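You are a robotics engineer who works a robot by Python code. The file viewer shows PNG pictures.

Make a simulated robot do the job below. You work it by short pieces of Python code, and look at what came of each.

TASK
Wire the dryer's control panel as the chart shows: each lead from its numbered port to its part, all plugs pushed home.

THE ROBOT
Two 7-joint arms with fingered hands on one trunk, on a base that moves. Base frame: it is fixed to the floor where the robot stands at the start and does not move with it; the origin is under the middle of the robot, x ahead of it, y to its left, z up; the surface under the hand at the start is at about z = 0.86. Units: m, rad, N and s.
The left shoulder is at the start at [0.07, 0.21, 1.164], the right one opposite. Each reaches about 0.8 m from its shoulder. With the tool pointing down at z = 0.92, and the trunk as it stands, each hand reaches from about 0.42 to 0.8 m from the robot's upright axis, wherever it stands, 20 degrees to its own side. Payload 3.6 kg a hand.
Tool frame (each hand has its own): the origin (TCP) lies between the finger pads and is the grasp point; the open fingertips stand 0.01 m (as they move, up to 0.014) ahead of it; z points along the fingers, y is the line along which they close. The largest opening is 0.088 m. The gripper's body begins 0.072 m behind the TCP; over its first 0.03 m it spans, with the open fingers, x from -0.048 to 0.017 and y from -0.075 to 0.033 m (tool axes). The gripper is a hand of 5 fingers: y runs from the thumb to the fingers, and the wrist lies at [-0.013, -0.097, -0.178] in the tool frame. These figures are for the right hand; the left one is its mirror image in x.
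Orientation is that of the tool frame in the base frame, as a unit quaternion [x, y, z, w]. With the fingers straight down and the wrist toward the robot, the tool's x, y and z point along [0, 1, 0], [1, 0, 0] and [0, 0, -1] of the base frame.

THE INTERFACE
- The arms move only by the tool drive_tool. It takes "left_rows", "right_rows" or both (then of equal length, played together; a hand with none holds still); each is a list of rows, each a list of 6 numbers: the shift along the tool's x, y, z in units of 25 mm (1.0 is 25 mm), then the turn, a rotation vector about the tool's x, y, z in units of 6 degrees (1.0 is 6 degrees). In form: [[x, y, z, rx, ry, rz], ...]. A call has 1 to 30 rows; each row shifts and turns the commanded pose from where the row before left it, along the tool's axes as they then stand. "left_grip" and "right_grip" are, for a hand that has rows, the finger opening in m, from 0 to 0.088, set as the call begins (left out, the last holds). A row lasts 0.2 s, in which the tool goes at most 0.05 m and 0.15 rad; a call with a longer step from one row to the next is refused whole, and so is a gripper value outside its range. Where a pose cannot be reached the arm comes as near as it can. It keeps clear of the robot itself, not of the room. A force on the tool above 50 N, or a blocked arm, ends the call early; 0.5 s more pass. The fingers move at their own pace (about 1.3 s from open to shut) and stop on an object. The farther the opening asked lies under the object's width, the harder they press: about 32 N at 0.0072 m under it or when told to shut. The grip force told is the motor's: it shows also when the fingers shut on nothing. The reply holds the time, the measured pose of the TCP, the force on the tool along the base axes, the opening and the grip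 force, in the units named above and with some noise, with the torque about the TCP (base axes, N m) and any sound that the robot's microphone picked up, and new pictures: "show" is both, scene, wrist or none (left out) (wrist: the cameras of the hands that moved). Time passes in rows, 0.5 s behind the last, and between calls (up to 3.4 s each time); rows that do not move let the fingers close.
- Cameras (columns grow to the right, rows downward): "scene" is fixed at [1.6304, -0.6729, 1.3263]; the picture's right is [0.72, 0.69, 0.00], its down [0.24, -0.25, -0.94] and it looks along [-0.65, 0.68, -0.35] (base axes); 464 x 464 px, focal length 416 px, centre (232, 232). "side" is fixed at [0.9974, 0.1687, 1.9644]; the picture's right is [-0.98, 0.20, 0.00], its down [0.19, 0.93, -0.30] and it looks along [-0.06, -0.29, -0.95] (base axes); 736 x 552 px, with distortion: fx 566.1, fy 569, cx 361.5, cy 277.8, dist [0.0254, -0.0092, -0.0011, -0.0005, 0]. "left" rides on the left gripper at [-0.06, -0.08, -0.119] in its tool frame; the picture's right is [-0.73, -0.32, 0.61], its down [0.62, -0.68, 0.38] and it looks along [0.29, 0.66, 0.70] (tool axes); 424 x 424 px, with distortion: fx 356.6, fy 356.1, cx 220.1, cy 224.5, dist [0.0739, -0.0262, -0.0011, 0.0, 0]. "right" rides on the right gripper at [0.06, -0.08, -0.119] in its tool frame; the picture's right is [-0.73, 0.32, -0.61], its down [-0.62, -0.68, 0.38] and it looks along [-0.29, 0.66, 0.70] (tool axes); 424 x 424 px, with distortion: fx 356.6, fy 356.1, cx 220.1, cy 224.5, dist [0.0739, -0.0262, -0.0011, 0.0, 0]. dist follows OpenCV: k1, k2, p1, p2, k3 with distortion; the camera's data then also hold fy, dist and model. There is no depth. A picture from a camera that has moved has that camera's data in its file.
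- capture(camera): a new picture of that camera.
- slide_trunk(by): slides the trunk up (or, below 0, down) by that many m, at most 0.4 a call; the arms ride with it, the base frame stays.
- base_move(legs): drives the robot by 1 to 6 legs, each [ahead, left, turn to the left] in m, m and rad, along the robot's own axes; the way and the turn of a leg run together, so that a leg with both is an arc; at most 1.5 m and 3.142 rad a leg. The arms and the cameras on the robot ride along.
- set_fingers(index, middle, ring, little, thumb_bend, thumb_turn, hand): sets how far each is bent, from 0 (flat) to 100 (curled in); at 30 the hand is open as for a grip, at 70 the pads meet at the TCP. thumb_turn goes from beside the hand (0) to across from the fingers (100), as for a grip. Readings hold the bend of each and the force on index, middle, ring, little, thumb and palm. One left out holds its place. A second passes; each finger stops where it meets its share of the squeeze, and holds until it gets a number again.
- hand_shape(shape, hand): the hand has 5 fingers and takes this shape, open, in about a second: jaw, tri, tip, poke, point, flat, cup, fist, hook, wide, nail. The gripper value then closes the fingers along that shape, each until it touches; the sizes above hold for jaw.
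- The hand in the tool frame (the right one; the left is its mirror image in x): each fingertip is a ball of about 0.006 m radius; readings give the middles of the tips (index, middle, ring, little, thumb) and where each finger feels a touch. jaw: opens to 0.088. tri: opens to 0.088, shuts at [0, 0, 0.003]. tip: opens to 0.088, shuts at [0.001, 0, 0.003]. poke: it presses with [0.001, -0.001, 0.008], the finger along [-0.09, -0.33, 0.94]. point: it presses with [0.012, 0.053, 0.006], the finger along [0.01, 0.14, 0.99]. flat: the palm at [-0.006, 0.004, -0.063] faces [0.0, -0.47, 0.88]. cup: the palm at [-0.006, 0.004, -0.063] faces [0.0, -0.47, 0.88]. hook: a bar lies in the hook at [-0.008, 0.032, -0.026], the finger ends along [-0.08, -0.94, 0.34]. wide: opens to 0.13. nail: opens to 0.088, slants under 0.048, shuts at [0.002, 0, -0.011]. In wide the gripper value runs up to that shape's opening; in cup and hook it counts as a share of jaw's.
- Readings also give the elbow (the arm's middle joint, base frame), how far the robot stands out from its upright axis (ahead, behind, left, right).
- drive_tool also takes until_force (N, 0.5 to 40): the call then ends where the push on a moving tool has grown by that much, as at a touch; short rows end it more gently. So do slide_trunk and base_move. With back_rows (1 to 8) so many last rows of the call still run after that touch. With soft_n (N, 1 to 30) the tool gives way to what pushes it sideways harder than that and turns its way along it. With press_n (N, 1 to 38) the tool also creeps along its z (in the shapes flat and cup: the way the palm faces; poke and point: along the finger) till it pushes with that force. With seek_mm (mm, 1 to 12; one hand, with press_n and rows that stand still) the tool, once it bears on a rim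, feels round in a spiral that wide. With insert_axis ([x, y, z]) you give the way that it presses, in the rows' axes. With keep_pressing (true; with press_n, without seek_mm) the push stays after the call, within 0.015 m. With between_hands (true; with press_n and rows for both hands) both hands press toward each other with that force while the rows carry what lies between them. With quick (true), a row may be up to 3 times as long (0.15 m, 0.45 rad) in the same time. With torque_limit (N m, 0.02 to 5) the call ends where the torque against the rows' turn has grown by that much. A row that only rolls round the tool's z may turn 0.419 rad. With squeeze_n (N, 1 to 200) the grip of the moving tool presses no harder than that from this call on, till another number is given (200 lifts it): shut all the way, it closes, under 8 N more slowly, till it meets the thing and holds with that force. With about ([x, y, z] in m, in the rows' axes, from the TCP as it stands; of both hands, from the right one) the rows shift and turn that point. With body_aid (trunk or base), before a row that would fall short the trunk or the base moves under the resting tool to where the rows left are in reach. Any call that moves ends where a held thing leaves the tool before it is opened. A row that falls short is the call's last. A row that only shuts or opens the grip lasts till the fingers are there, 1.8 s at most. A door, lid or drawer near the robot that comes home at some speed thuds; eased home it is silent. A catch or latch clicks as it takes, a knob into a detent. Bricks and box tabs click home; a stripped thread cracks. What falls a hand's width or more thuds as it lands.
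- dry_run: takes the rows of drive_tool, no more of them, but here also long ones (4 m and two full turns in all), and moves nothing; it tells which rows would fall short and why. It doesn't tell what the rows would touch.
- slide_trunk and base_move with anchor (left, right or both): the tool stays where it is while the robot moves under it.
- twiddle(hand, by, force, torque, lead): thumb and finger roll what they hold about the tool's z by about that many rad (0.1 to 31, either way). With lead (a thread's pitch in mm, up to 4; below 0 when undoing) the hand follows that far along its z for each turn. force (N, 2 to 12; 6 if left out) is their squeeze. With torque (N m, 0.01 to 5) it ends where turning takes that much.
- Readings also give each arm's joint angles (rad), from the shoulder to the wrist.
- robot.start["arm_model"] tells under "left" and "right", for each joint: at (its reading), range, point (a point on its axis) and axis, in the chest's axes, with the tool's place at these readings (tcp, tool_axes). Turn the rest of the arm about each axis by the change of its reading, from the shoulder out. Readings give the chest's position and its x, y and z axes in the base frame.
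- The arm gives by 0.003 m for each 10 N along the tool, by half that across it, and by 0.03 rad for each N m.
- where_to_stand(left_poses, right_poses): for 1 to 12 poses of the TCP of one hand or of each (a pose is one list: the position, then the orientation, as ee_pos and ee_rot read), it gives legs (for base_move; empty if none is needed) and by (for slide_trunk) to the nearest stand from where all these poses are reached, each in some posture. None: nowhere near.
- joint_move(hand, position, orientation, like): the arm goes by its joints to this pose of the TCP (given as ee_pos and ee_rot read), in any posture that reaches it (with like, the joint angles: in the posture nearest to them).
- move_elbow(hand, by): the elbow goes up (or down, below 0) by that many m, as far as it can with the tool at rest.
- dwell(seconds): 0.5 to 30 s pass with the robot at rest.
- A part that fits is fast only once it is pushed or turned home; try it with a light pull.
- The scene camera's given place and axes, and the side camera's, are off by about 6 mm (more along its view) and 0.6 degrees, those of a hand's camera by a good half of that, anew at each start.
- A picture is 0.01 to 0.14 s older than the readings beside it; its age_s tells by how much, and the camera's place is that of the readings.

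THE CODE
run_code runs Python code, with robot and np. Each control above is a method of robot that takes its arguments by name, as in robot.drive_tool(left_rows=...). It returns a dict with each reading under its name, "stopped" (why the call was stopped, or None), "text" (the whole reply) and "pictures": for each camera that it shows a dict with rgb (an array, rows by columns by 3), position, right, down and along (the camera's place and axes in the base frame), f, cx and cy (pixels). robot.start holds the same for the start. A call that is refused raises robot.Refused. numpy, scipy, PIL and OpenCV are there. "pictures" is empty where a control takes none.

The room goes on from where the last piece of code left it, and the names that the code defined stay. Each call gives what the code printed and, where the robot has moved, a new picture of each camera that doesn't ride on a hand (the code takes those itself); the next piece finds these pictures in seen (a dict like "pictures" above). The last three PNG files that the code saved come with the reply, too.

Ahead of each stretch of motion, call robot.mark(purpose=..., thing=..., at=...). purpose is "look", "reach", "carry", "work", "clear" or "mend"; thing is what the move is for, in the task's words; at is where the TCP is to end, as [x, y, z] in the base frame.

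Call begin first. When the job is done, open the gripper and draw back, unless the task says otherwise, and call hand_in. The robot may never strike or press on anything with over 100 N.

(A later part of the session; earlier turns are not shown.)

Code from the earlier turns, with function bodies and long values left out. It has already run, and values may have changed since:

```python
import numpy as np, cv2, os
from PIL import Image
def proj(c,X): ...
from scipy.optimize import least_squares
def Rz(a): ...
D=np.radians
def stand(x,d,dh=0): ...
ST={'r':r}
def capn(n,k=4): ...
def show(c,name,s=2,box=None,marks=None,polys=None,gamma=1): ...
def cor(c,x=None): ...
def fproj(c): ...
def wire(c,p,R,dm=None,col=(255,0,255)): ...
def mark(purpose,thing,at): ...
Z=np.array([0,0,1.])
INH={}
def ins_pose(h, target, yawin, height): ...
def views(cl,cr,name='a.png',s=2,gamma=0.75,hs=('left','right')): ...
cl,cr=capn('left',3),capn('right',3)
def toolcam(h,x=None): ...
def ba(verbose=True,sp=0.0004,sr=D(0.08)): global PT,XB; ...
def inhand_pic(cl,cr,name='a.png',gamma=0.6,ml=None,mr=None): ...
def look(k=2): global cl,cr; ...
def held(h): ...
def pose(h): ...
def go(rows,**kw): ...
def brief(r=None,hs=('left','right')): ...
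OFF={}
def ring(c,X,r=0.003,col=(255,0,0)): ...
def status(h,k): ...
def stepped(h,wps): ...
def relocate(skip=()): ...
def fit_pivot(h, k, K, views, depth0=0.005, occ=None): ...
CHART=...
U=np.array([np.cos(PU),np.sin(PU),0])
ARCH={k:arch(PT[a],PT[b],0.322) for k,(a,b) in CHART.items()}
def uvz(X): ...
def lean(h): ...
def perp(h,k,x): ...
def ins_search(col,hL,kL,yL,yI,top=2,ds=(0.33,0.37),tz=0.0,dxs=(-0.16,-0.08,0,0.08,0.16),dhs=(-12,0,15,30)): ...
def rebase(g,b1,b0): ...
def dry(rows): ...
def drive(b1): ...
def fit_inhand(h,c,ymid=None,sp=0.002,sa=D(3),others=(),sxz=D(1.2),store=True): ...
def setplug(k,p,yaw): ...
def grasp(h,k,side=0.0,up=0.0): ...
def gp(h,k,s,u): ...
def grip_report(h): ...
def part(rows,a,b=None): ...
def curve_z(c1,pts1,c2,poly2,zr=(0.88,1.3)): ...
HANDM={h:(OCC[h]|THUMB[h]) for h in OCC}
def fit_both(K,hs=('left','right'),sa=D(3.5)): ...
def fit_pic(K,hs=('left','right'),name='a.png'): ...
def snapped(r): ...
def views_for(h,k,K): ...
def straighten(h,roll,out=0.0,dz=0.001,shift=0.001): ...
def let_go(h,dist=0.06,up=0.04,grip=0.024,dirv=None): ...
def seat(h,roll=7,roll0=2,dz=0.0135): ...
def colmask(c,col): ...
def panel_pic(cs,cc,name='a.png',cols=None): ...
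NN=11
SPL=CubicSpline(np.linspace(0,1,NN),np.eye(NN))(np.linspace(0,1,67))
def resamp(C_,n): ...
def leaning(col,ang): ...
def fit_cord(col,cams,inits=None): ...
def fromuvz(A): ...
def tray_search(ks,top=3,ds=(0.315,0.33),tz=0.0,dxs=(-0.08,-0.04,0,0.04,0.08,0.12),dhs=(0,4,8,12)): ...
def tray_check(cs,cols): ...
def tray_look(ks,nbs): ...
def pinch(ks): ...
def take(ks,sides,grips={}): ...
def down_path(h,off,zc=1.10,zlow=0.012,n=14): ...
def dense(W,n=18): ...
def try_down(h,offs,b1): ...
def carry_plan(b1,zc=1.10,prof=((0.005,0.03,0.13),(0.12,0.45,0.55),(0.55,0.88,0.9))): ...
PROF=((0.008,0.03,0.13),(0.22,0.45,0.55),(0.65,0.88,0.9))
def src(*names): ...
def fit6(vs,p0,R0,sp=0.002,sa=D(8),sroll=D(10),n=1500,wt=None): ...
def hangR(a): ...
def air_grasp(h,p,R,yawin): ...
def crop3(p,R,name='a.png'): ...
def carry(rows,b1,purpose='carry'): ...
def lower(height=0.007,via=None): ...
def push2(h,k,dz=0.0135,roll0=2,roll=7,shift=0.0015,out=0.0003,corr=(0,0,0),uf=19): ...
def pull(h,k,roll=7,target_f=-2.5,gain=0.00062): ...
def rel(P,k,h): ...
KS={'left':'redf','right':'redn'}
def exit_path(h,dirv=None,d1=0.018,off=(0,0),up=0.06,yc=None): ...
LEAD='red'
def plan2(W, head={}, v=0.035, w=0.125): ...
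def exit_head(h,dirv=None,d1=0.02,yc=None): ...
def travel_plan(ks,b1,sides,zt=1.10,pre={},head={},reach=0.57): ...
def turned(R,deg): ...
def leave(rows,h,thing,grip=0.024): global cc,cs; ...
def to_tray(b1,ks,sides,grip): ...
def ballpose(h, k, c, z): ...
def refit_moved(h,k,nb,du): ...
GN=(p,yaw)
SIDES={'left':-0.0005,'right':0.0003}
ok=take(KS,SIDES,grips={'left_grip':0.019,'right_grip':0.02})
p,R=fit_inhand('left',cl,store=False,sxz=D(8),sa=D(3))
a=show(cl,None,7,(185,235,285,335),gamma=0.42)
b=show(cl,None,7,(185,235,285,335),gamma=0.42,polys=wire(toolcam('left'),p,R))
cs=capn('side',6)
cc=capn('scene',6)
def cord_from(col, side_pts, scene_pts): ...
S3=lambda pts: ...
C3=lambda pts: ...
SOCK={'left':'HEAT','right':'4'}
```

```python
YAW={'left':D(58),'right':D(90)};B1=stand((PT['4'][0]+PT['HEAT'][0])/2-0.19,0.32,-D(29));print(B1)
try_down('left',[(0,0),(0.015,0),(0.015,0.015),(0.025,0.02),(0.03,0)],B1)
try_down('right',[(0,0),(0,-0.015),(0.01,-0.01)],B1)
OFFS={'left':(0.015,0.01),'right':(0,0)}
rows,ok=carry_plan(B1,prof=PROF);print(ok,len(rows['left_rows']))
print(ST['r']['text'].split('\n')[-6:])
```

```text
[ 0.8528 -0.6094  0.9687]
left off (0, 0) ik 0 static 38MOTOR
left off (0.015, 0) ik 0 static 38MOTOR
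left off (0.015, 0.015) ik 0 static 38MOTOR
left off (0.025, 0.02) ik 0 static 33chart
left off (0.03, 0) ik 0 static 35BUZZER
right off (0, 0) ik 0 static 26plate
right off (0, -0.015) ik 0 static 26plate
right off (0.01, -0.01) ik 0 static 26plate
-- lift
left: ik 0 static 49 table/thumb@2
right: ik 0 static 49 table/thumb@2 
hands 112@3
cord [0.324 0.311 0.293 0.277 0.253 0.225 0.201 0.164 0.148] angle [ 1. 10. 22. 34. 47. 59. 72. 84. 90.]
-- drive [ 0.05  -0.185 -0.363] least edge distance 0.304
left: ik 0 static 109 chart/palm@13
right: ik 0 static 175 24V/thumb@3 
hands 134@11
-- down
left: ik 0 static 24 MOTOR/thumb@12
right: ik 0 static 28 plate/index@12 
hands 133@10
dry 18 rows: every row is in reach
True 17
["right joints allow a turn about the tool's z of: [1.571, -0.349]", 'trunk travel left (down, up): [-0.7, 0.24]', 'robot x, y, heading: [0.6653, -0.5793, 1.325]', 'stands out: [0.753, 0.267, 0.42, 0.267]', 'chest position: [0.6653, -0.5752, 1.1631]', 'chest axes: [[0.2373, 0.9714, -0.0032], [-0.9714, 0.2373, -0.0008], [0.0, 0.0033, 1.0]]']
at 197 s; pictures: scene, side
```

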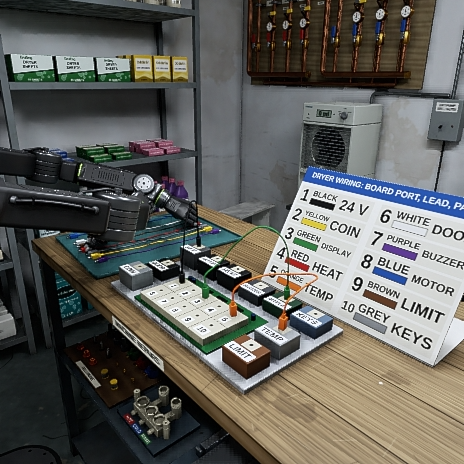

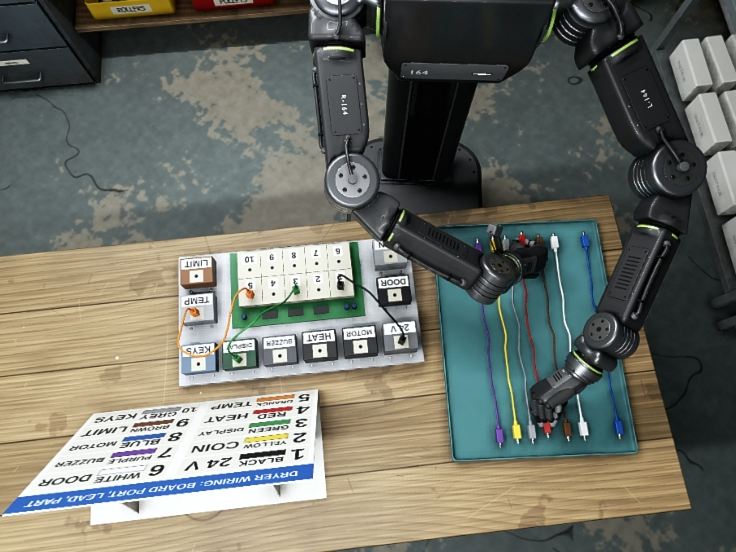

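```python
OFFS={'left':(0.005,0.0),'right':(0,0)}
rows,ok=carry_plan(B1,prof=PROF)
def level(h):
    t=np.array(ST['r'][h+'_fingertips'],float)[[0,4]];a=INH[h][1][:,0];n=np.cross(a,[0,1,0]);d=t[0]-t[1]
    print(h,'index-thumb: along pin',round(d@a*1000,1),'across',round(d@n*1000,1),'gap',round(d[1]*1000,1));return abs(d@n)
def carry(rows,b1,sq=9):
    mark('carry',LEAD+' lead',ins_pose('right',PT[SOCK['right']],YAW['right'],0.008)[0])
    r=go(rows,squeeze_n=sq,left_grip=0.0,right_grip=0.0);brief();lv=[level(h) for h in('left','right')]
    if r['stopped'] is None and min(r['left_grip_force'],r['right_grip_force'])>3 and max(lv)<0.004:
        r=drive(b1);[level(h) for h in('left','right')];K=relocate();fit_both(K);inhand_pic(cl,cr);return K
    inhand_pic(cl,cr)
K=carry(rows,B1)
if K: fit_pic(K,name='b.png')
```

```text
-- lift
left: ik 0 static 47 table/thumb@2
right: ik 0 static 47 table/thumb@2 
hands 111@3
cord [0.324 0.311 0.294 0.278 0.256 0.228 0.203 0.176 0.146] angle [ 1.  9. 20. 32. 44. 56. 68. 80. 89.]
-- drive [ 0.05  -0.185 -0.363] least edge distance 0.304
left: ik 0 static 120 chart/palm@13
right: ik 0 static 175 24V/thumb@3 
hands 130@13
-- down
left: ik 0 static 24 MOTOR/thumb@12
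right: ik 0 static 28 plate/index@12 
hands 130@0
dry 18 rows: every row is in reach
t 201.4 stopped: None | base [ 0.664 -0.58   1.331] -0.002
  left F [-0.6, -0.4, 0.4] T [-0.05, 0.02, 0.02] open 0.0054 grip 9.2 ff [9.1, 0.1, 0.0, 0.0, 9.2, 0.0] q [ 1.85  0.85 -1.81  1.27  2.49 -1.02 -0.08]
  right F [-0.7, 0.9, 0.0] T [-0.02, -0.02, 0.0] open 0.0028 grip 3.9 ff [5.5, 0.0, 0.0, 0.1, 5.5, 0.0] q [ 1.71  0.63 -1.54  1.9   1.71 -0.6  -1.11]
   > left_touch: [[-0.0015, 0.006, 0.0042], -, -, -, [-0.0007, -0.006, 0.0034]]
   > right_touch: [[0.0013, 0.0059, 0.0037], -, -, -, [0.0006, -0.0068, 0.0021]]
left index-thumb: along pin -0.3 across 0.8 gap 19.7
right index-thumb: along pin 0.4 across 0.8 gap 20.7
t 203.5 stopped: None | base [ 0.857 -0.611  0.974] -0.002
  left F [1.2, -0.3, 0.0] T [0.01, -0.01, -0.02] open 0.0054 grip 8.7 ff [9.0, 0.0, 0.0, 0.0, 9.0, 0.0] q [ 1.85  0.84 -1.81  1.27  2.49 -1.02 -0.08]
  right F [-0.2, -0.6, -0.2] T [-0.04, 0.03, 0.01] open 0.0028 grip 4.3 ff [5.5, 0.1, 0.1, 0.0, 5.4, 0.0] q [ 1.71  0.63 -1.54  1.9   1.71 -0.6  -1.11]
   > left_touch: [[-0.001, 0.0063, 0.0033], -, -, -, [-0.0019, -0.0054, 0.0026]]
   > right_touch: [[0.0008, 0.0055, 0.0047], -, -, -, [0.0008, -0.0075, 0.0034]]
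left index-thumb: along pin 0.4 across 0.2 gap 20.4
right index-thumb: along pin 0.4 across 0.8 gap 20.7
70 left 4:[1.1 0.3] q0.81; LIMIT:[0.9 0. ] q0.85; KEYS:[ 0.5 -1.8] q0.49 X
71 right HEAT:[ 0.1 -1.7] q0.37 X; MOTOR:[0.6 0.1] q0.87; DOOR:[0.7 0.2] q0.87
left true-minus-assumed TCP mm [ 0.2  0.6 -0.2] res 0.1
right true-minus-assumed TCP mm [ 0.2 -0.2 -0.4] res 0.1
1 view left dx mm [-0.7  0.2 -0.3] rot [ 0.1 -1.8 -0.2] score 335 mid [-0.4  0.6  7.9] tip [12.1  0.6 23.9] tilt 38.2
1 view right dx mm [-1.3  0.2  1.1] rot [-0.3  1.1 -0.1] score 278 mid [ 0.5 -0.8  8.3] tip [16.4 -0.8 21. ] tilt 51.3
at 204 s; pictures: scene, side, a.png, b.png
```

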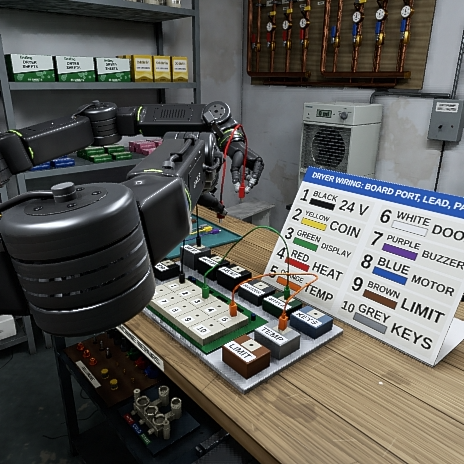

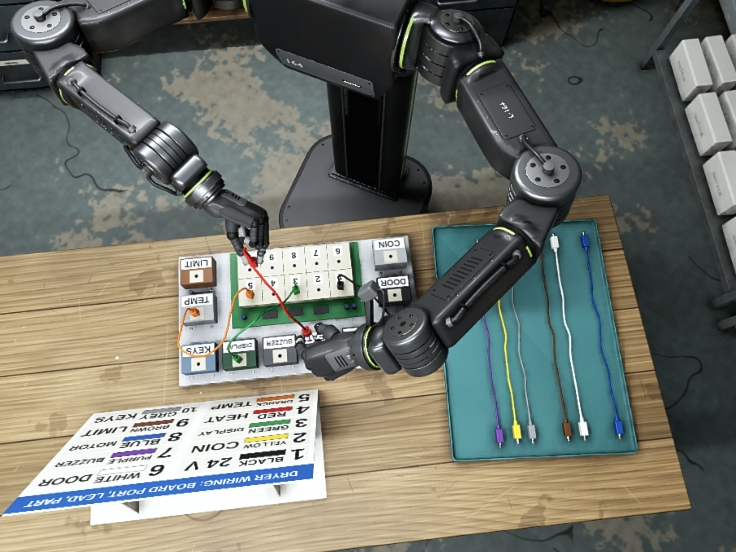

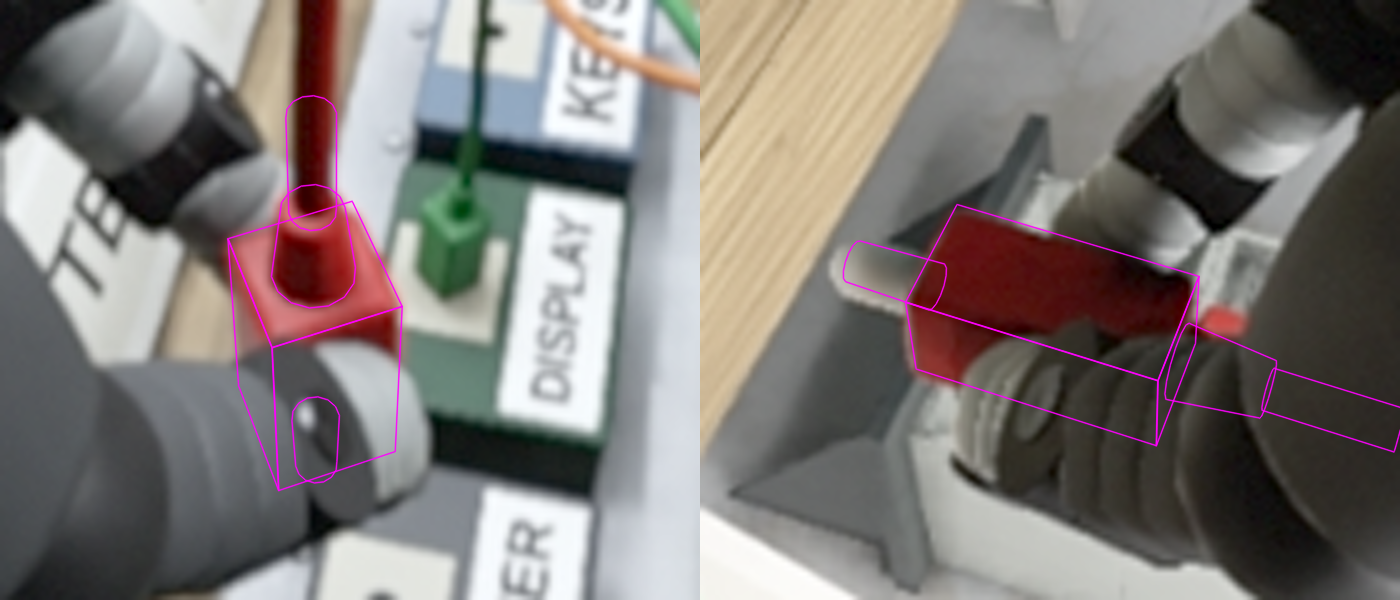

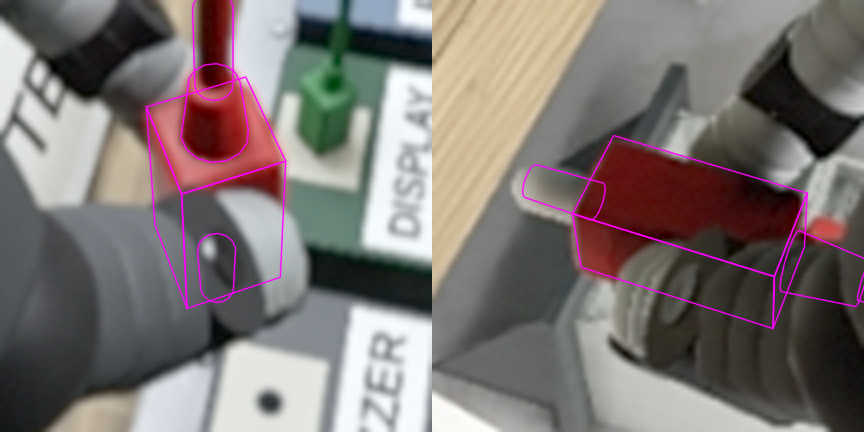

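```python
K=lower()
views(cl,cr,'b.png')
```

```text
t 206.9 stopped: None | base [ 0.856 -0.611  0.974] -0.001
  left F [0.3, 0.5, -0.2] T [-0.02, -0.02, -0.02] open 0.006 grip 8.8 ff [8.6, 0.1, 0.0, 0.0, 8.6, 0.0] q [ 1.51  0.87 -1.76  1.3   2.45 -0.81 -0.3 ]
  right F [0.2, -0.5, -0.8] T [0.04, -0.01, -0.02] open 0.0034 grip 4.3 ff [5.6, 0.0, 0.0, 0.0, 5.5, 0.1] q [ 1.41  0.62 -1.74  1.87  1.3  -0.31 -1.05]
   > left_touch: [[-0.0021, 0.0066, 0.0035], -, -, -, [-0.0008, -0.0066, 0.0028]]
   > right_touch: [[0.0004, 0.0035, 0.0047], -, -, -, [0.0011, -0.0083, 0.0032]]
72 left KEYS:[-1.7  1.2] q0.31 X; BUZZER:[1.3 2.2] q0.93
73 right 2:[-1.6 -0.1] q0.77; 4:[-2.2 -0.1] q0.84; 6:[-1.8  0.1] q0.76; 7:[-1.9 -0.2] q0.79; 8:[-2.3 -0.4] q0.87; 9:[-2.7 -0.8] q0.93; 10:[-3.7 -1. ] q0.93; BUZZER:[-1.5  0.2] q0.69
left true-minus-assumed TCP mm [0.9 0.8 0.8] res 0.2
right true-minus-assumed TCP mm [-0.2  0.2  1. ] res 0.2
1 view left dx mm [-0.3  0.2 -0.3] rot [ 0.  -2.5  0.3] score 289 mid [-0.1  0.2  7.9] tip [12.2  0.3 24. ] tilt 37.4
1 view right dx mm [-0.4  0.1 -0.9] rot [ 0.4  0.1 -0.5] score 277 mid [ 1.3 -2.3  6.4] tip [16.9 -2.6 19.4] tilt 50.3
left HEAT tip-hole mm [-0.9 -1.1  5.7] axis [ 0.009 -0.011 -1.   ]
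right 4 tip-hole mm [ 1.7 -1.   7. ] axis [ 0.015  0.02  -1.   ]
at 207 s; pictures: scene, side, a.png, b.png
```

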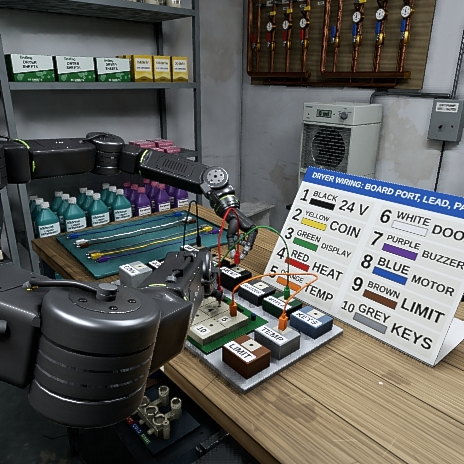

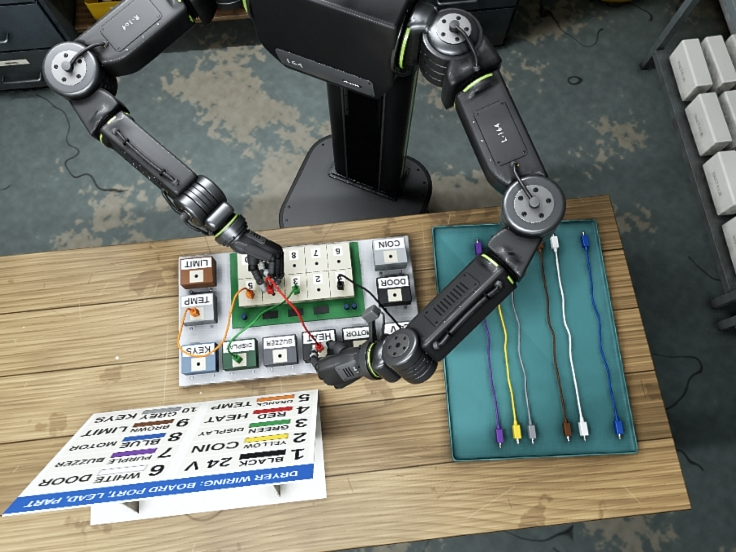

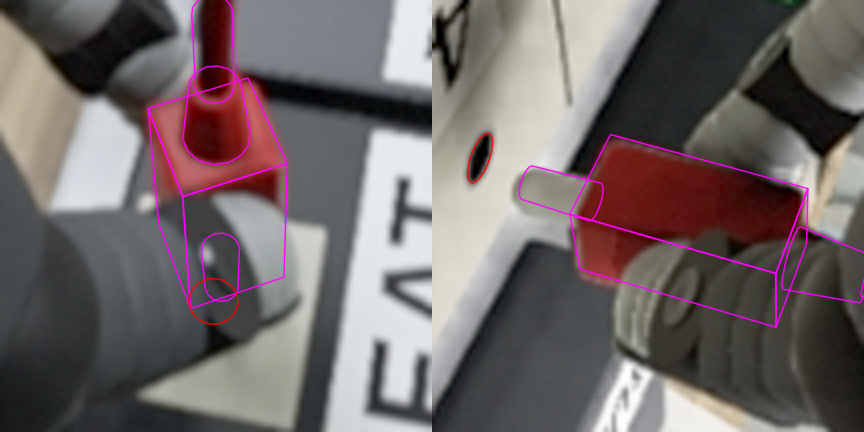

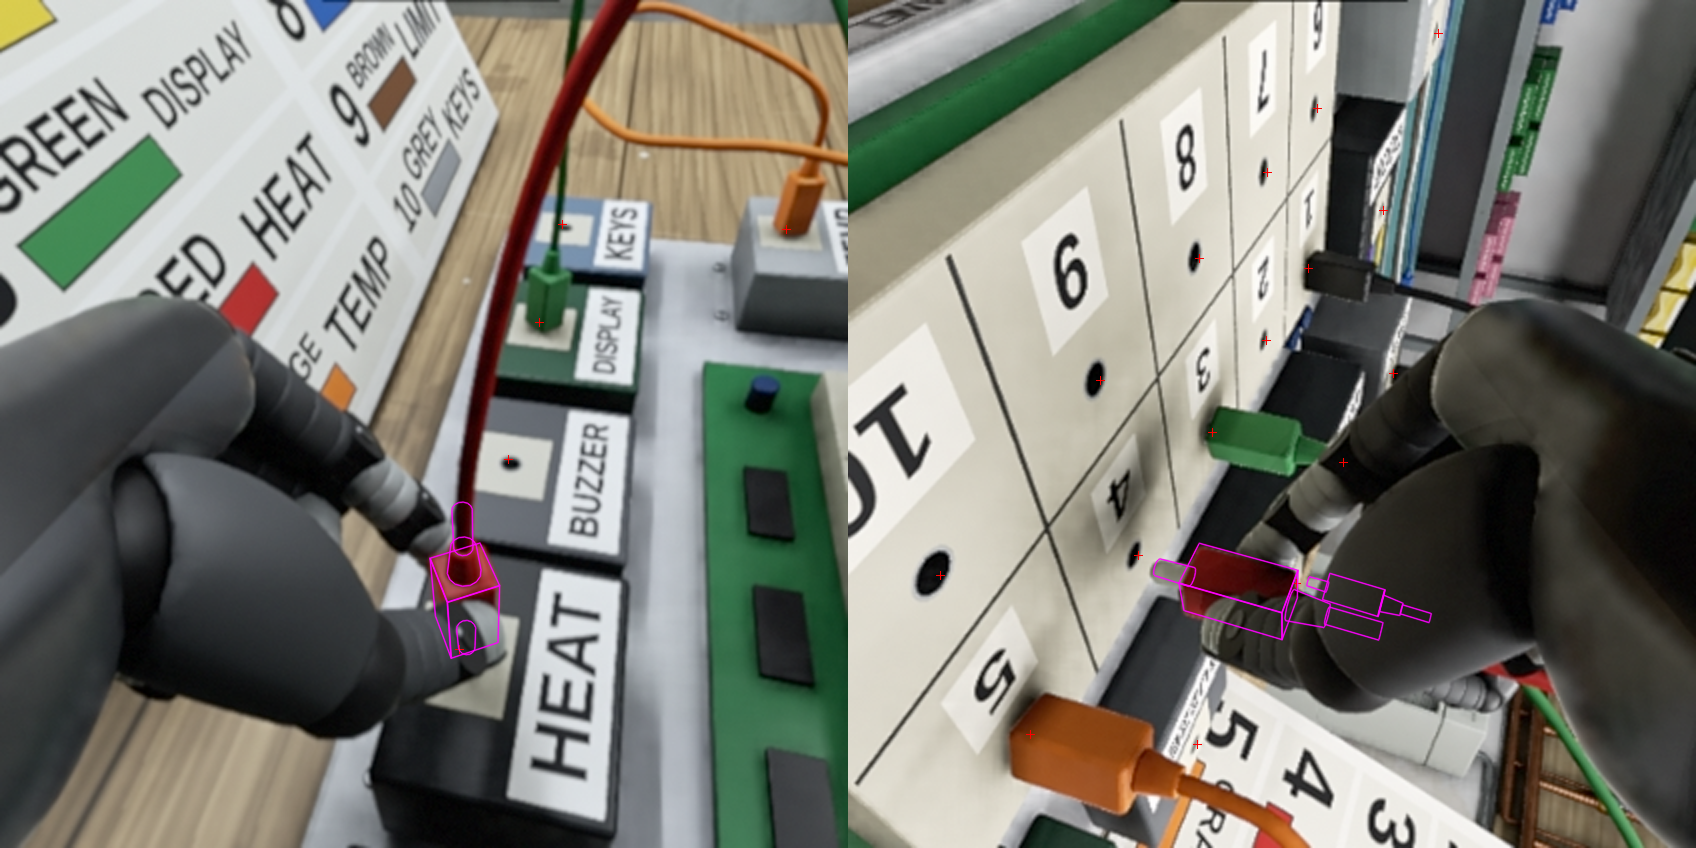

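```python
HIST={'left':[0.00045,0.0,0.0,0.0004],'right':[-0.00045,-0.001,-0.0024,-0.001]}
def upd(r):
    ST['r']=r
    for h in HIST:
        t=r.get(h+'_touch')
        if t and t[0] and t[4]:
            f=r[h+'_fingertips'];HIST[h]=(HIST[h]+[0.5*(t[0][1]+t[4][1])*0.6+0.5*(f[0][1]+f[4][1])*0.4])[-5:]
        else:HIST[h]=[]
    return r
def ymid(h):
    return float(np.average(HIST[h],weights=np.linspace(1,2,len(HIST[h])))) if HIST[h] else 0.0
def fit_both(K,hs=('left','right'),sa=D(3.5)):
    for h in hs:
        o='right' if h=='left' else 'left';k=K[o];X=held(h)[0];d=X-k['position'];oth=[]
        if d@k['along']>0.75*np.linalg.norm(d):
            u,v=proj(k,X)
            if 8<u<416 and 8<v<416 and not HANDM[o][int(v),int(u)] and abs(held(h)[1][:,0]@d)<0.6*np.linalg.norm(d): oth=[(k,HANDM[o])]
        print('2 views' if oth else '1 view',end=' ');fit_inhand(h,cl if h=='left' else cr,ymid=ymid(h),others=oth,sa=sa)
SQ=16
def push2(h,k,dz=0.0135,roll0=2,roll=7,shift=0.0015,out=0.0003,corr=(0,0,0),uf=19):
    p,R=pose(h);y=R[:,1].copy();y[2]=0;y/=np.linalg.norm(y);ax=np.cross(y,Z);l=lean(h);c=PT[k]-OFF[h];cr_=np.array(corr,float).copy();cr_[2]=0;wps=[]
    for a,b in[(f/6,0) for f in (0.3,1,2,3,4,5,6)]+[(1,f/5) for f in range(1,6)]:
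        Q=cv2.Rodrigues(ax*D(roll0*a+roll*b))[0];wps.append((c+Q@(p-c)-Z*(dz*a+0.001*b)-y*shift*(a+b)/2+(l*out-cr_)*a,Q@R))
    r=go(stepped(h,wps),until_force=uf,squeeze_n=SQ,**{h+'_grip':0.0});brief(hs=[h]);print('tips',r[h+'_fingertips'][0],r[h+'_fingertips'][4],rel(pose(h),k,h));return r
fit_both(K);status('right','4');status('left','HEAT')
s=seat('right');print('snap',s)
```

```text
1 view left dx mm [-0.2  0.1 -0.2] rot [-0.2 -2.5  0.3] score 291 mid [-0.   0.4  8. ] tip [12.3  0.5 24.2] tilt 37.5
1 view right dx mm [-1.  -0.1  0.4] rot [ 0.7  0.6 -0.7] score 275 mid [ 0.8 -1.5  7.6] tip [16.5 -1.9 20.5] tilt 50.8
right 4 tip-hole mm [1.1 0.1 6.6] axis [ 0.019  0.01  -1.   ]
left HEAT tip-hole mm [-0.7 -1.1  5.5] axis [ 0.012 -0.008 -1.   ]
t 209.1 stopped: stopped in row 7 (right hand): the force on the tool changed by as much as was asked; the commanded pose now lies on the row's line, as far along as the tool got | base [ 0.856 -0.611  0.974] -0.001
  right F [-1.8, 0.6, 1.5] T [0.04, 0.03, 0.01] open 0.0041 grip 8.5 ff [10.0, 0.1, 0.1, 0.1, 8.8, 0.0] q [ 1.39  0.62 -1.74  1.86  1.3  -0.29 -1.05]
   > left_touch: [[-0.0027, 0.0056, 0.0041], -, -, -, [-0.0006, -0.006, 0.0029]]
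   > right_touch: [[0.0021, 0.0049, 0.0037], -, -, -, [0.0009, -0.0073, 0.0038]]
   > stopped in row 7 (right hand): the force on the tool changed by as much as was asked; the commanded pose now lies on the row's line, as far along as the tool got
right 4 tip-hole mm [-0.1 -0.8 -2.4] axis [ 0.001  0.002 -1.   ]
74 left BUZZER:[1.6 2. ] q0.93
75 right 2:[-0.7 -0.5] q0.72; 6:[-0.7 -0.2] q0.69; 7:[-0.7 -0.5] q0.80; 8:[-0.8 -0.7] q0.85; 9:[-0.8 -0.7] q0.88; 10:[-1.2 -0.7] q0.92
left true-minus-assumed TCP mm [0.8 1.  0.7] res 0.2
right true-minus-assumed TCP mm [0.1 0.2 0.4] res 0.2
1 view right dx mm [ 0.2  0.3 -0.5] rot [ 0.3 -2.7 -0.5] score 314 mid [ 0.8 -1.   7.2] tip [15.9 -1.5 20.8] tilt 48.1
right 4 tip-hole mm [-0.  -0.2 -2.7] axis [ 0.016  0.048 -0.999]
right grip point over hole mm [-0.4 -1.3 21.6]
t 212.3 stopped: None | base [ 0.855 -0.612  0.974] -0.002
  right F [-4.3, 0.4, 11.9] T [0.02, 0.04, 0.04] open 0.0035 grip 16.6 ff [19.9, 0.0, 0.0, 0.0, 14.3, 0.0] q [ 1.23  0.65 -1.61  1.78  1.82 -0.26 -1.6 ]
   > left_touch: [[-0.0016, 0.0058, 0.0038], -, -, -, [-0.0015, -0.0068, 0.0028]]
   > right_touch: [[-0.0005, 0.0086, 0.004], -, -, -, [-0.0009, -0.0034, 0.0023]]
   > heard: snap
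tips [-0.0004, 0.01, 0.0058] [-0.0009, -0.0077, 0.001] y -2.0 l 5.8 z 12.2 roll 10.0 pitch 51.6
76 left BUZZER:[-0.2 -0.6] q0.92
77 right 9:[-1.8 -0.2] q0.82; 10:[-2.7  0.4] q0.87
left true-minus-assumed TCP mm [-0.3 -0.2 -0.2] res 0.1
right true-minus-assumed TCP mm [-0.3  0.4  0.6] res 0.1
lean to index -4.5 deg, toward wrist 6.6 deg, depth 9.6 mm, spin -0, score 222
snap True
at 212 s; pictures: scene, side, a.png
```

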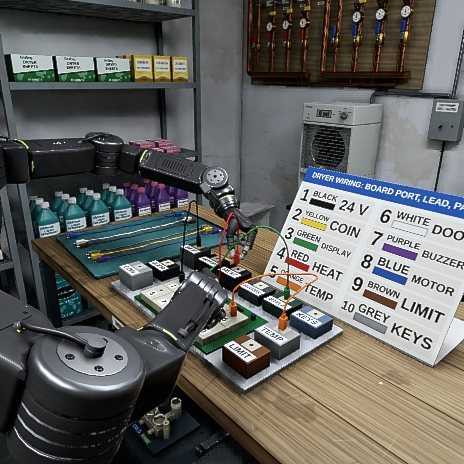

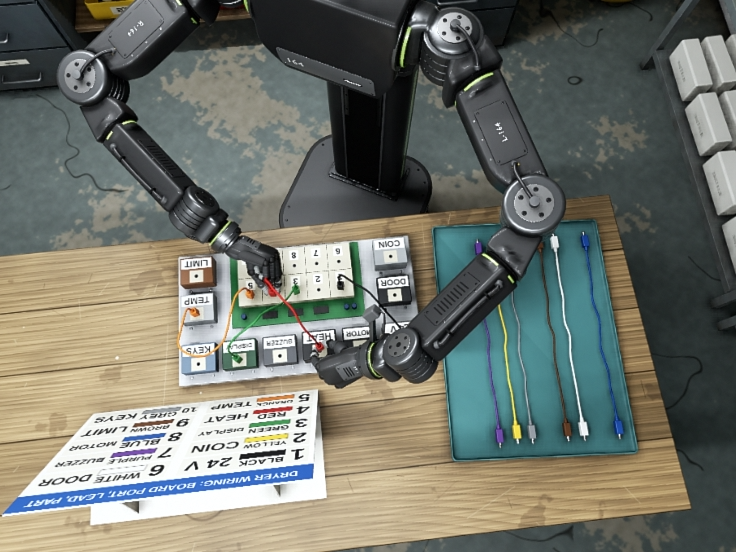

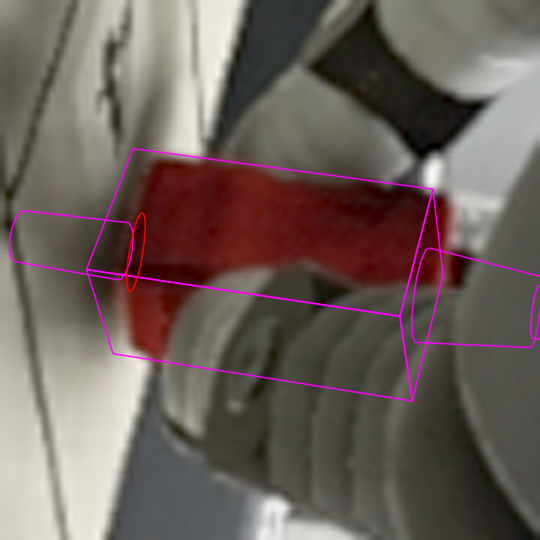

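```python
r=pull('right','4',roll=7,gain=0.0006)
K=relocate(['4']);fit_pivot('right','4',K,['right'],depth0=0.0085)
fz=r['right_wrist_force'][2]
if -12<fz<-1.2:
    r=let_go('right',dist=0.05,up=0.035)
    K=relocate(['HEAT']);fit_both(K,['left']);status('left','HEAT');fit_pic(K,['left'],name='b.png');views(cl,cr,'c.png')
```

```text
t 214.5 stopped: None | base [ 0.856 -0.609  0.974] -0.002
  right F [-3.8, 4.0, -0.1] T [-0.02, 0.0, 0.03] open 0.0024 grip 16.1 ff [16.5, 0.0, 0.0, 0.0, 12.6, 0.1] q [ 1.43  0.61 -1.83  1.83  1.46 -0.2  -1.16]
   > left_touch: [[-0.0018, 0.0058, 0.004], -, -, -, [-0.0007, -0.0059, 0.0031]]
   > right_touch: [[0.0012, 0.0064, 0.004], -, -, -, [0.0015, -0.005, 0.0028]]
tips [0.0003, 0.0094, 0.0042] [0.0025, -0.0086, 0.0016]
78 left BUZZER:[2.3 2.1] q0.92
79 right 7:[-0.5  2.2] q0.74; 8:[-0.6  2.2] q0.81; 9:[-0.6  2.7] q0.88; 10:[-1.   3.6] q0.92
left true-minus-assumed TCP mm [0.8 1.4 0.8] res 0.2
right true-minus-assumed TCP mm [-0.8 -0.6  0. ] res 0.2
lean to index -1.2 deg, toward wrist -3.2 deg, depth 8.7 mm, spin 8, score 242
at 214 s; pictures: scene, side, a.png
```

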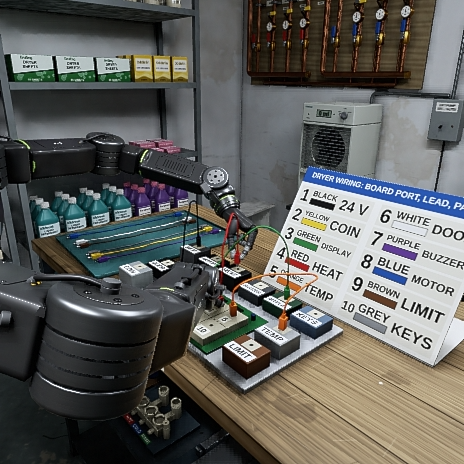

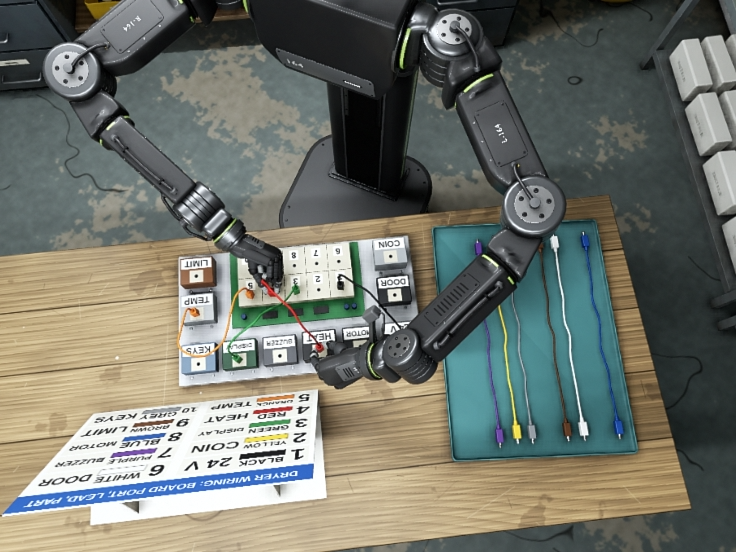

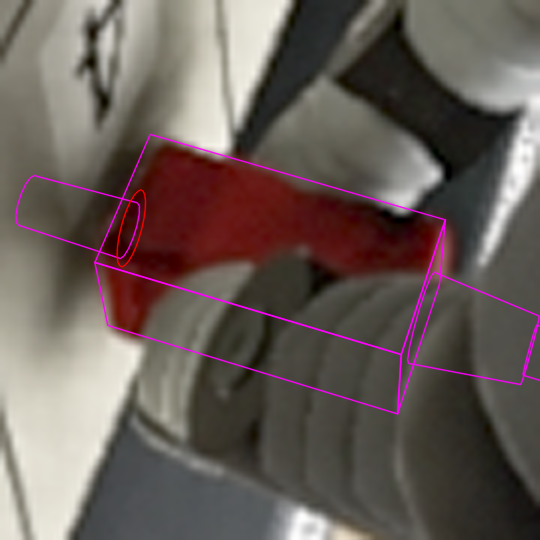

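```python
def tug(h,dz=0.003,cl_=0.0004):
    f=np.array(ST['r'][h+'_wrist_force']);p,R=pose(h);d=np.r_[f[:2]*cl_,dz]
    r=go(stepped(h,[(p+d*a,R) for a in(0.5,1)]));brief(hs=[h]);return r
r=tug('right');fz=r['right_wrist_force'][2]
K=relocate(['4']);fit_pivot('right','4',K,['right'],depth0=0.0085)
if -12<fz<-1.2:
    r=let_go('right',dist=0.05,up=0.035)
    K=relocate(['HEAT']);fit_both(K,['left']);status('left','HEAT');fit_pic(K,['left'],name='b.png');views(cl,cr,'c.png')
```

```text
t 215.3 stopped: None | base [ 0.856 -0.609  0.974] -0.002
  right F [-0.5, 2.1, -3.9] T [0.0, -0.02, 0.05] open 0.0024 grip 15.9 ff [15.7, 0.0, 0.1, 0.0, 14.8, 0.1] q [ 1.44  0.61 -1.82  1.83  1.44 -0.21 -1.14]
   > left_touch: [[-0.0018, 0.0065, 0.004], -, -, -, [-0.0019, -0.006, 0.0029]]
   > right_touch: [[0.0007, 0.0065, 0.004], -, -, -, [0.0033, -0.0059, 0.0032]]
80 left KEYS:[-2.3 -0. ] q0.30 X; BUZZER:[0.8 0.9] q0.92
81 right 2:[ 0.9 -3.4] q0.63 X; 7:[ 0.8 -2.4] q0.74; 8:[ 0.7 -3. ] q0.80; 9:[ 0.8 -3.8] q0.87; 10:[ 0.4 -4.9] q0.93
left true-minus-assumed TCP mm [0.4 0.5 0.3] res 0.1
right true-minus-assumed TCP mm [1.  0.8 0. ] res 0.2
lean to index -5.8 deg, toward wrist -0.5 deg, depth 8.0 mm, spin 1, score 230
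t 218.4 stopped: None | base [ 0.857 -0.61   0.974] -0.002
  right F [-0.5, -0.1, 0.3] T [0.01, 0.01, 0.02] open 0.0229 grip 0.2 ff [0.0, 0.0, 0.0, 0.0, 0.0, 0.0] q [ 1.43  0.77 -1.73  2.07  1.21 -0.32 -0.91]
   > left_touch: [[-0.0017, 0.0056, 0.0038], -, -, -, [-0.0016, -0.0058, 0.0028]]
82 left BUZZER:[0.7 1. ] q0.93
83 right 2:[-0.7  0.5] q0.78; 6:[-0.8  0.4] q0.74; 7:[-0.9  0.5] q0.81; 8:[-1.1  0.8] q0.89; 9:[-1.3  1.3] q0.92; 10:[-1.9  2.1] q0.92; BUZZER:[-0.4  1.1] q0.67
left true-minus-assumed TCP mm [0.4 0.5 0.4] res 0.1
right true-minus-assumed TCP mm [-0.9  0.2  0.1] res 0.2
1 view left dx mm [-0.6  0.2 -0.2] rot [-0.6 -2.4  0.3] score 305 mid [-0.4  0.1  8. ] tip [12.   0.3 24.1] tilt 37.5
left HEAT tip-hole mm [-1.2 -1.4  6.1] axis [ 0.017 -0.006 -1.   ]
at 218 s; pictures: scene, side, a.png, b.png, c.png
```

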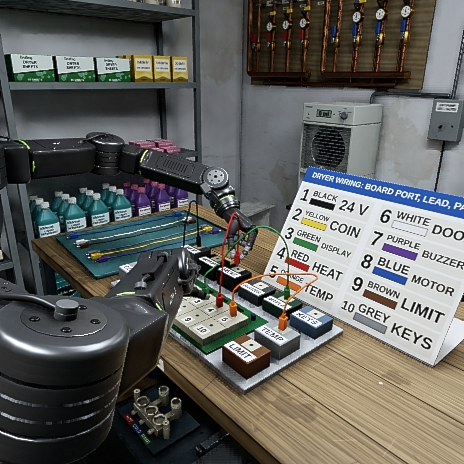

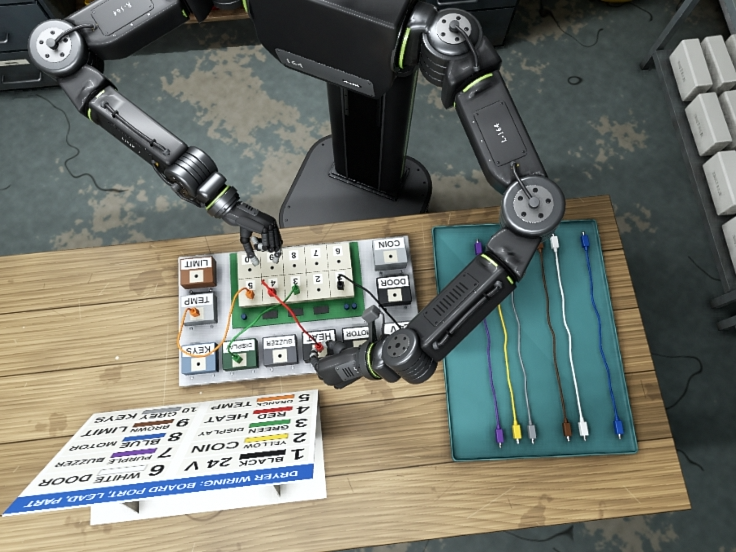

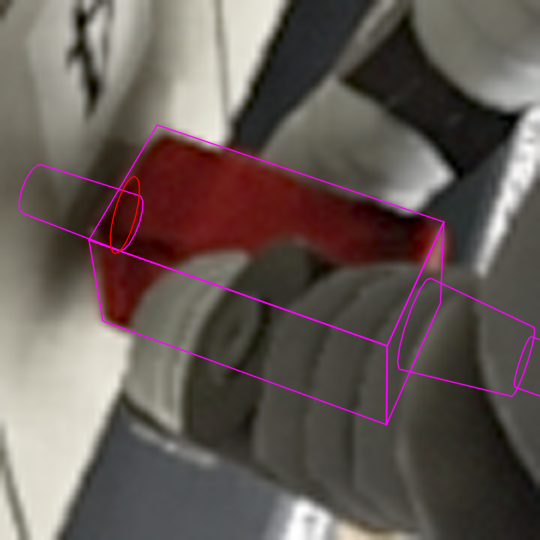

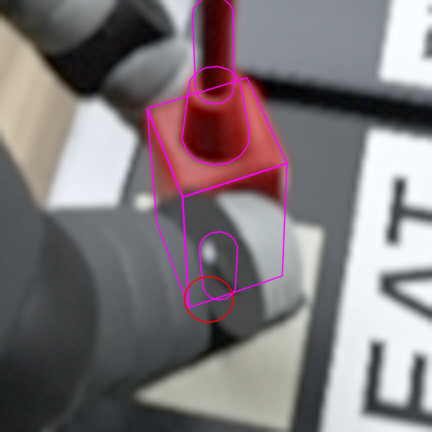

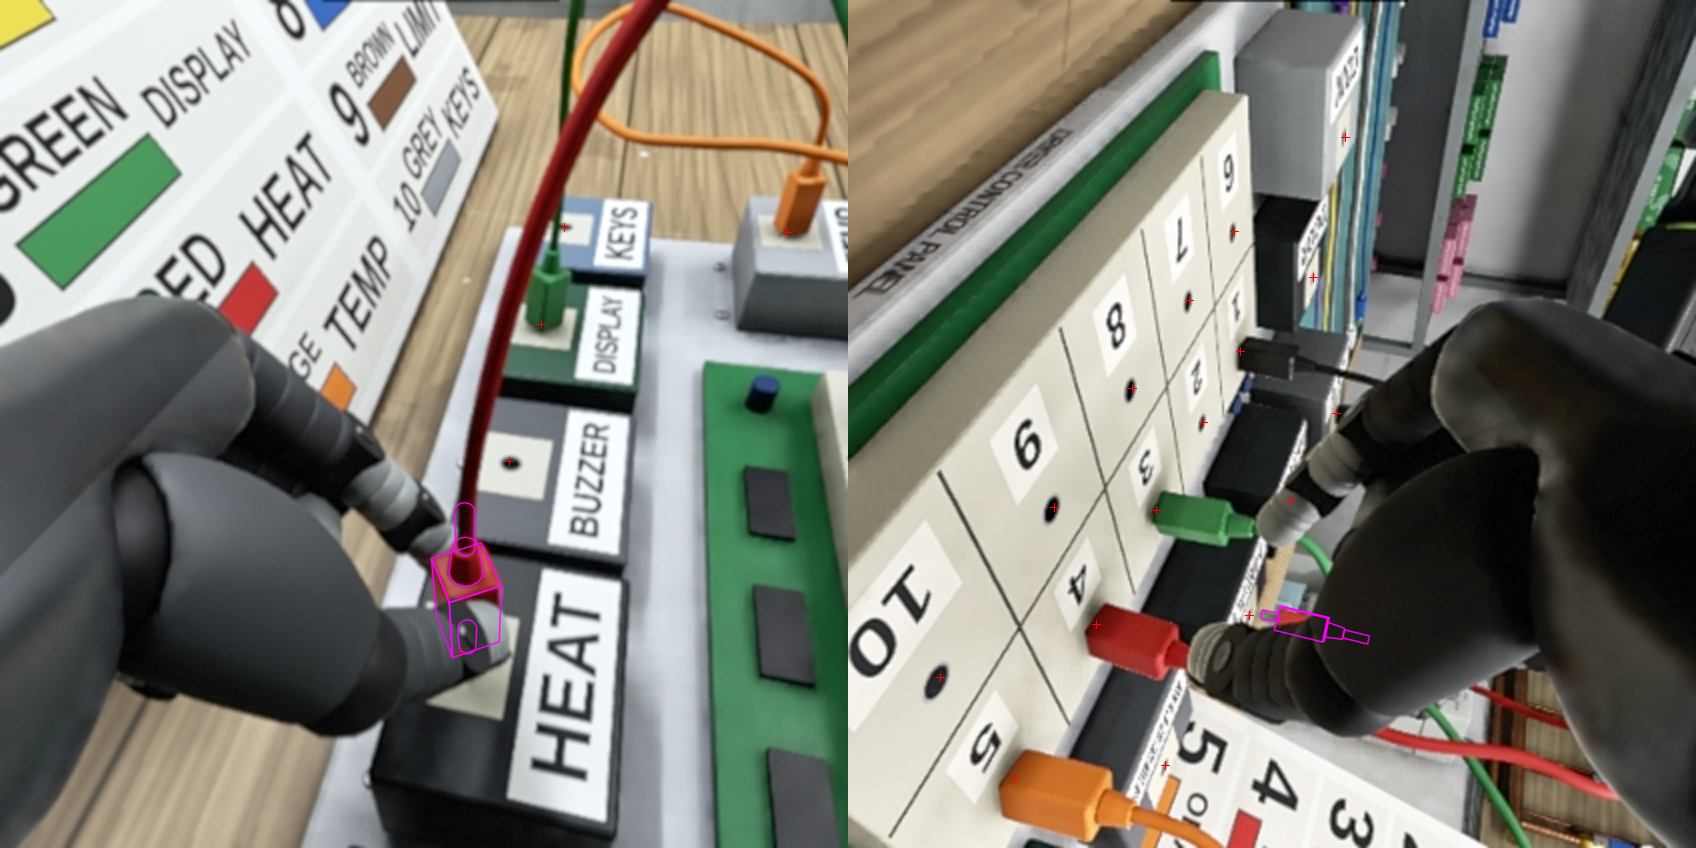

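```python
def other_view(h,K,name='a.png',s=14,rr=30):
    o='right' if h=='left' else 'left';p,R=held(h);p=p+OFF[h];k=K[o];u,v=np.round(proj(k,p+R[:,0]*0.012)).astype(int)
    a=show(k,None,s,(u-rr,v-rr,u+rr,v+rr),gamma=0.6);b=show(k,None,s,(u-rr,v-rr,u+rr,v+rr),gamma=0.6,polys=wire(k,p,R)+[ring(k,PT[SOCK[h]])]);Image.fromarray(np.hstack([a,b])).save(name)
look(6);K=relocate(['HEAT']);other_view('left',K)
```

```text
84 left BUZZER:[0.7 1. ] q0.93
85 right 2:[-0.7  0.5] q0.77; 6:[-0.8  0.4] q0.74; 7:[-0.8  0.5] q0.81; 8:[-1.1  0.8] q0.89; 9:[-1.3  1.3] q0.92; 10:[-1.9  2.1] q0.92; BUZZER:[-0.4  1.2] q0.67
left true-minus-assumed TCP mm [0.4 0.5 0.4] res 0.1
right true-minus-assumed TCP mm [-0.9  0.3  0.1] res 0.2
at 218 s; pictures: a.png
```

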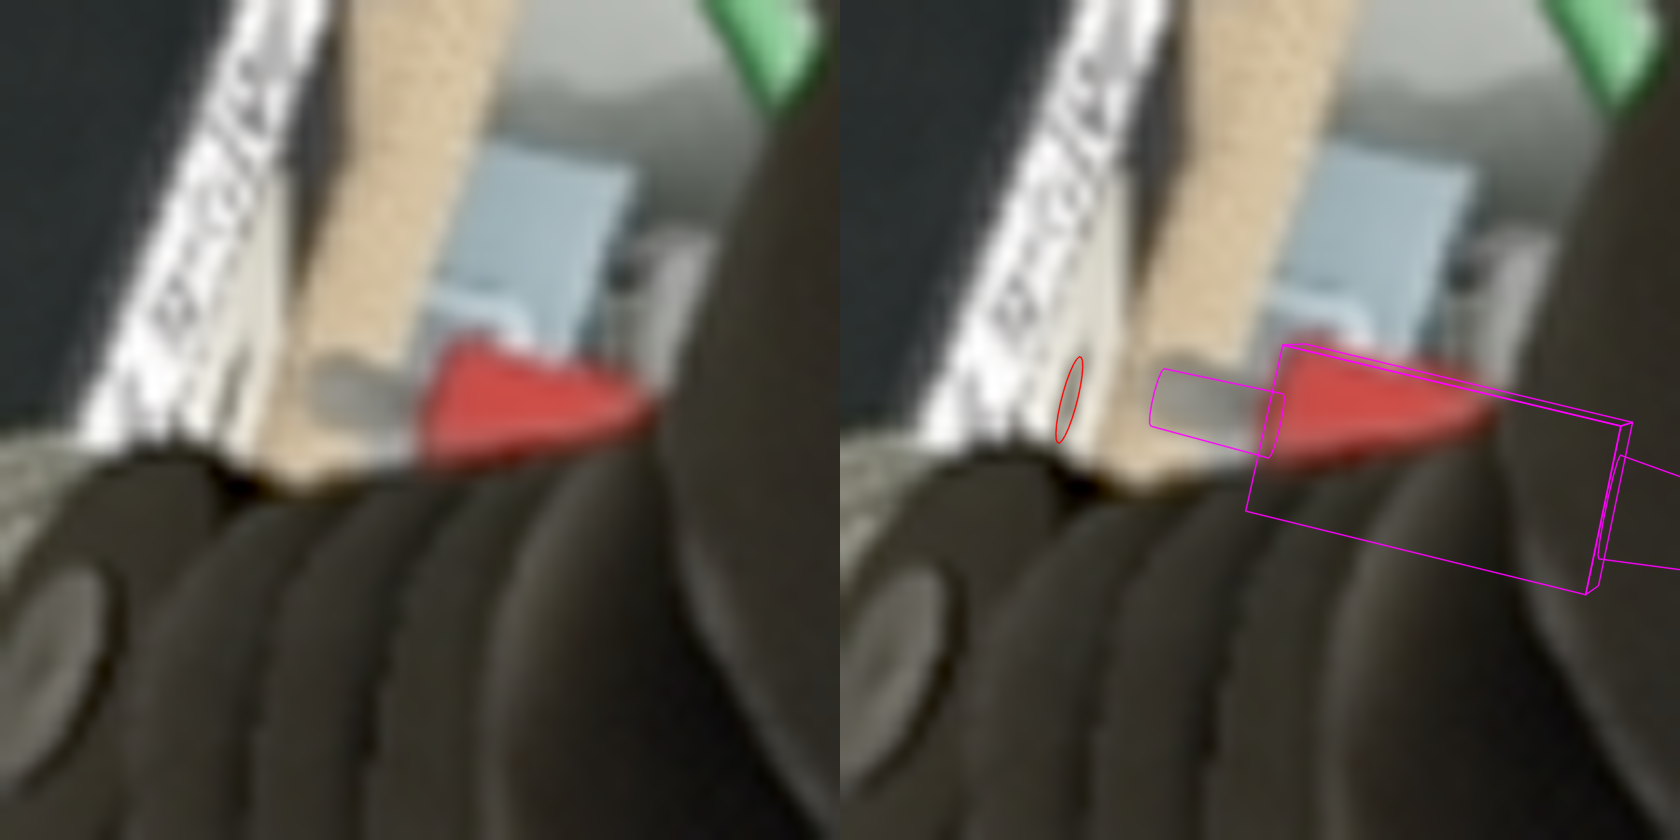

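```python
s=seat('left');print('snap',s)
```

```text
t 220.5 stopped: stopped in row 7 (left hand): the force on the tool changed by as much as was asked; the commanded pose now lies on the row's line, as far along as the tool got | base [ 0.857 -0.61   0.974] -0.002
  left F [0.9, 0.2, 0.3] T [0.01, -0.02, 0.06] open 0.006 grip 8.8 ff [8.8, 0.0, 0.0, 0.1, 8.3, 0.0] q [ 1.5   0.85 -1.76  1.28  2.43 -0.81 -0.29]
   > left_touch: [[-0.0024, 0.0062, 0.004], -, -, -, [-0.0019, -0.0057, 0.0031]]
   > stopped in row 7 (left hand): the force on the tool changed by as much as was asked; the commanded pose now lies on the row's line, as far along as the tool got
left HEAT tip-hole mm [ 2.7 -0.6 -3.7] axis [-0.001 -0.    -1.   ]
86 left KEYS:[-2.2 -0.9] q0.21 X; BUZZER:[ 1.9 -1. ] q0.91
87 right 2:[-0.8  0.9] q0.76; 6:[-1.  1.] q0.78; 7:[-1.   1.1] q0.82; 8:[-1.1  1.3] q0.88; 9:[-1.3  1.7] q0.91; 10:[-1.8  2.4] q0.92; BUZZER:[-0.5  1.5] q0.70
left true-minus-assumed TCP mm [-0.5  1.  -0.4] res 0.1
right true-minus-assumed TCP mm [-0.9 -0.1  0.2] res 0.2
1 view left dx mm [-0.5  0.2 -0.2] rot [-0.2 -1.3  0.1] score 288 mid [-1.   0.2  7.8] tip [11.   0.5 24.2] tilt 36.2
left HEAT tip-hole mm [ 2.3 -0.8 -3.9] axis [ 0.013 -0.02  -1.   ]
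left grip point over hole mm [ 2.  -0.3 20.4]
NOT SURE IT IS IN
snap False
at 220 s; pictures: scene, side, a.png
```

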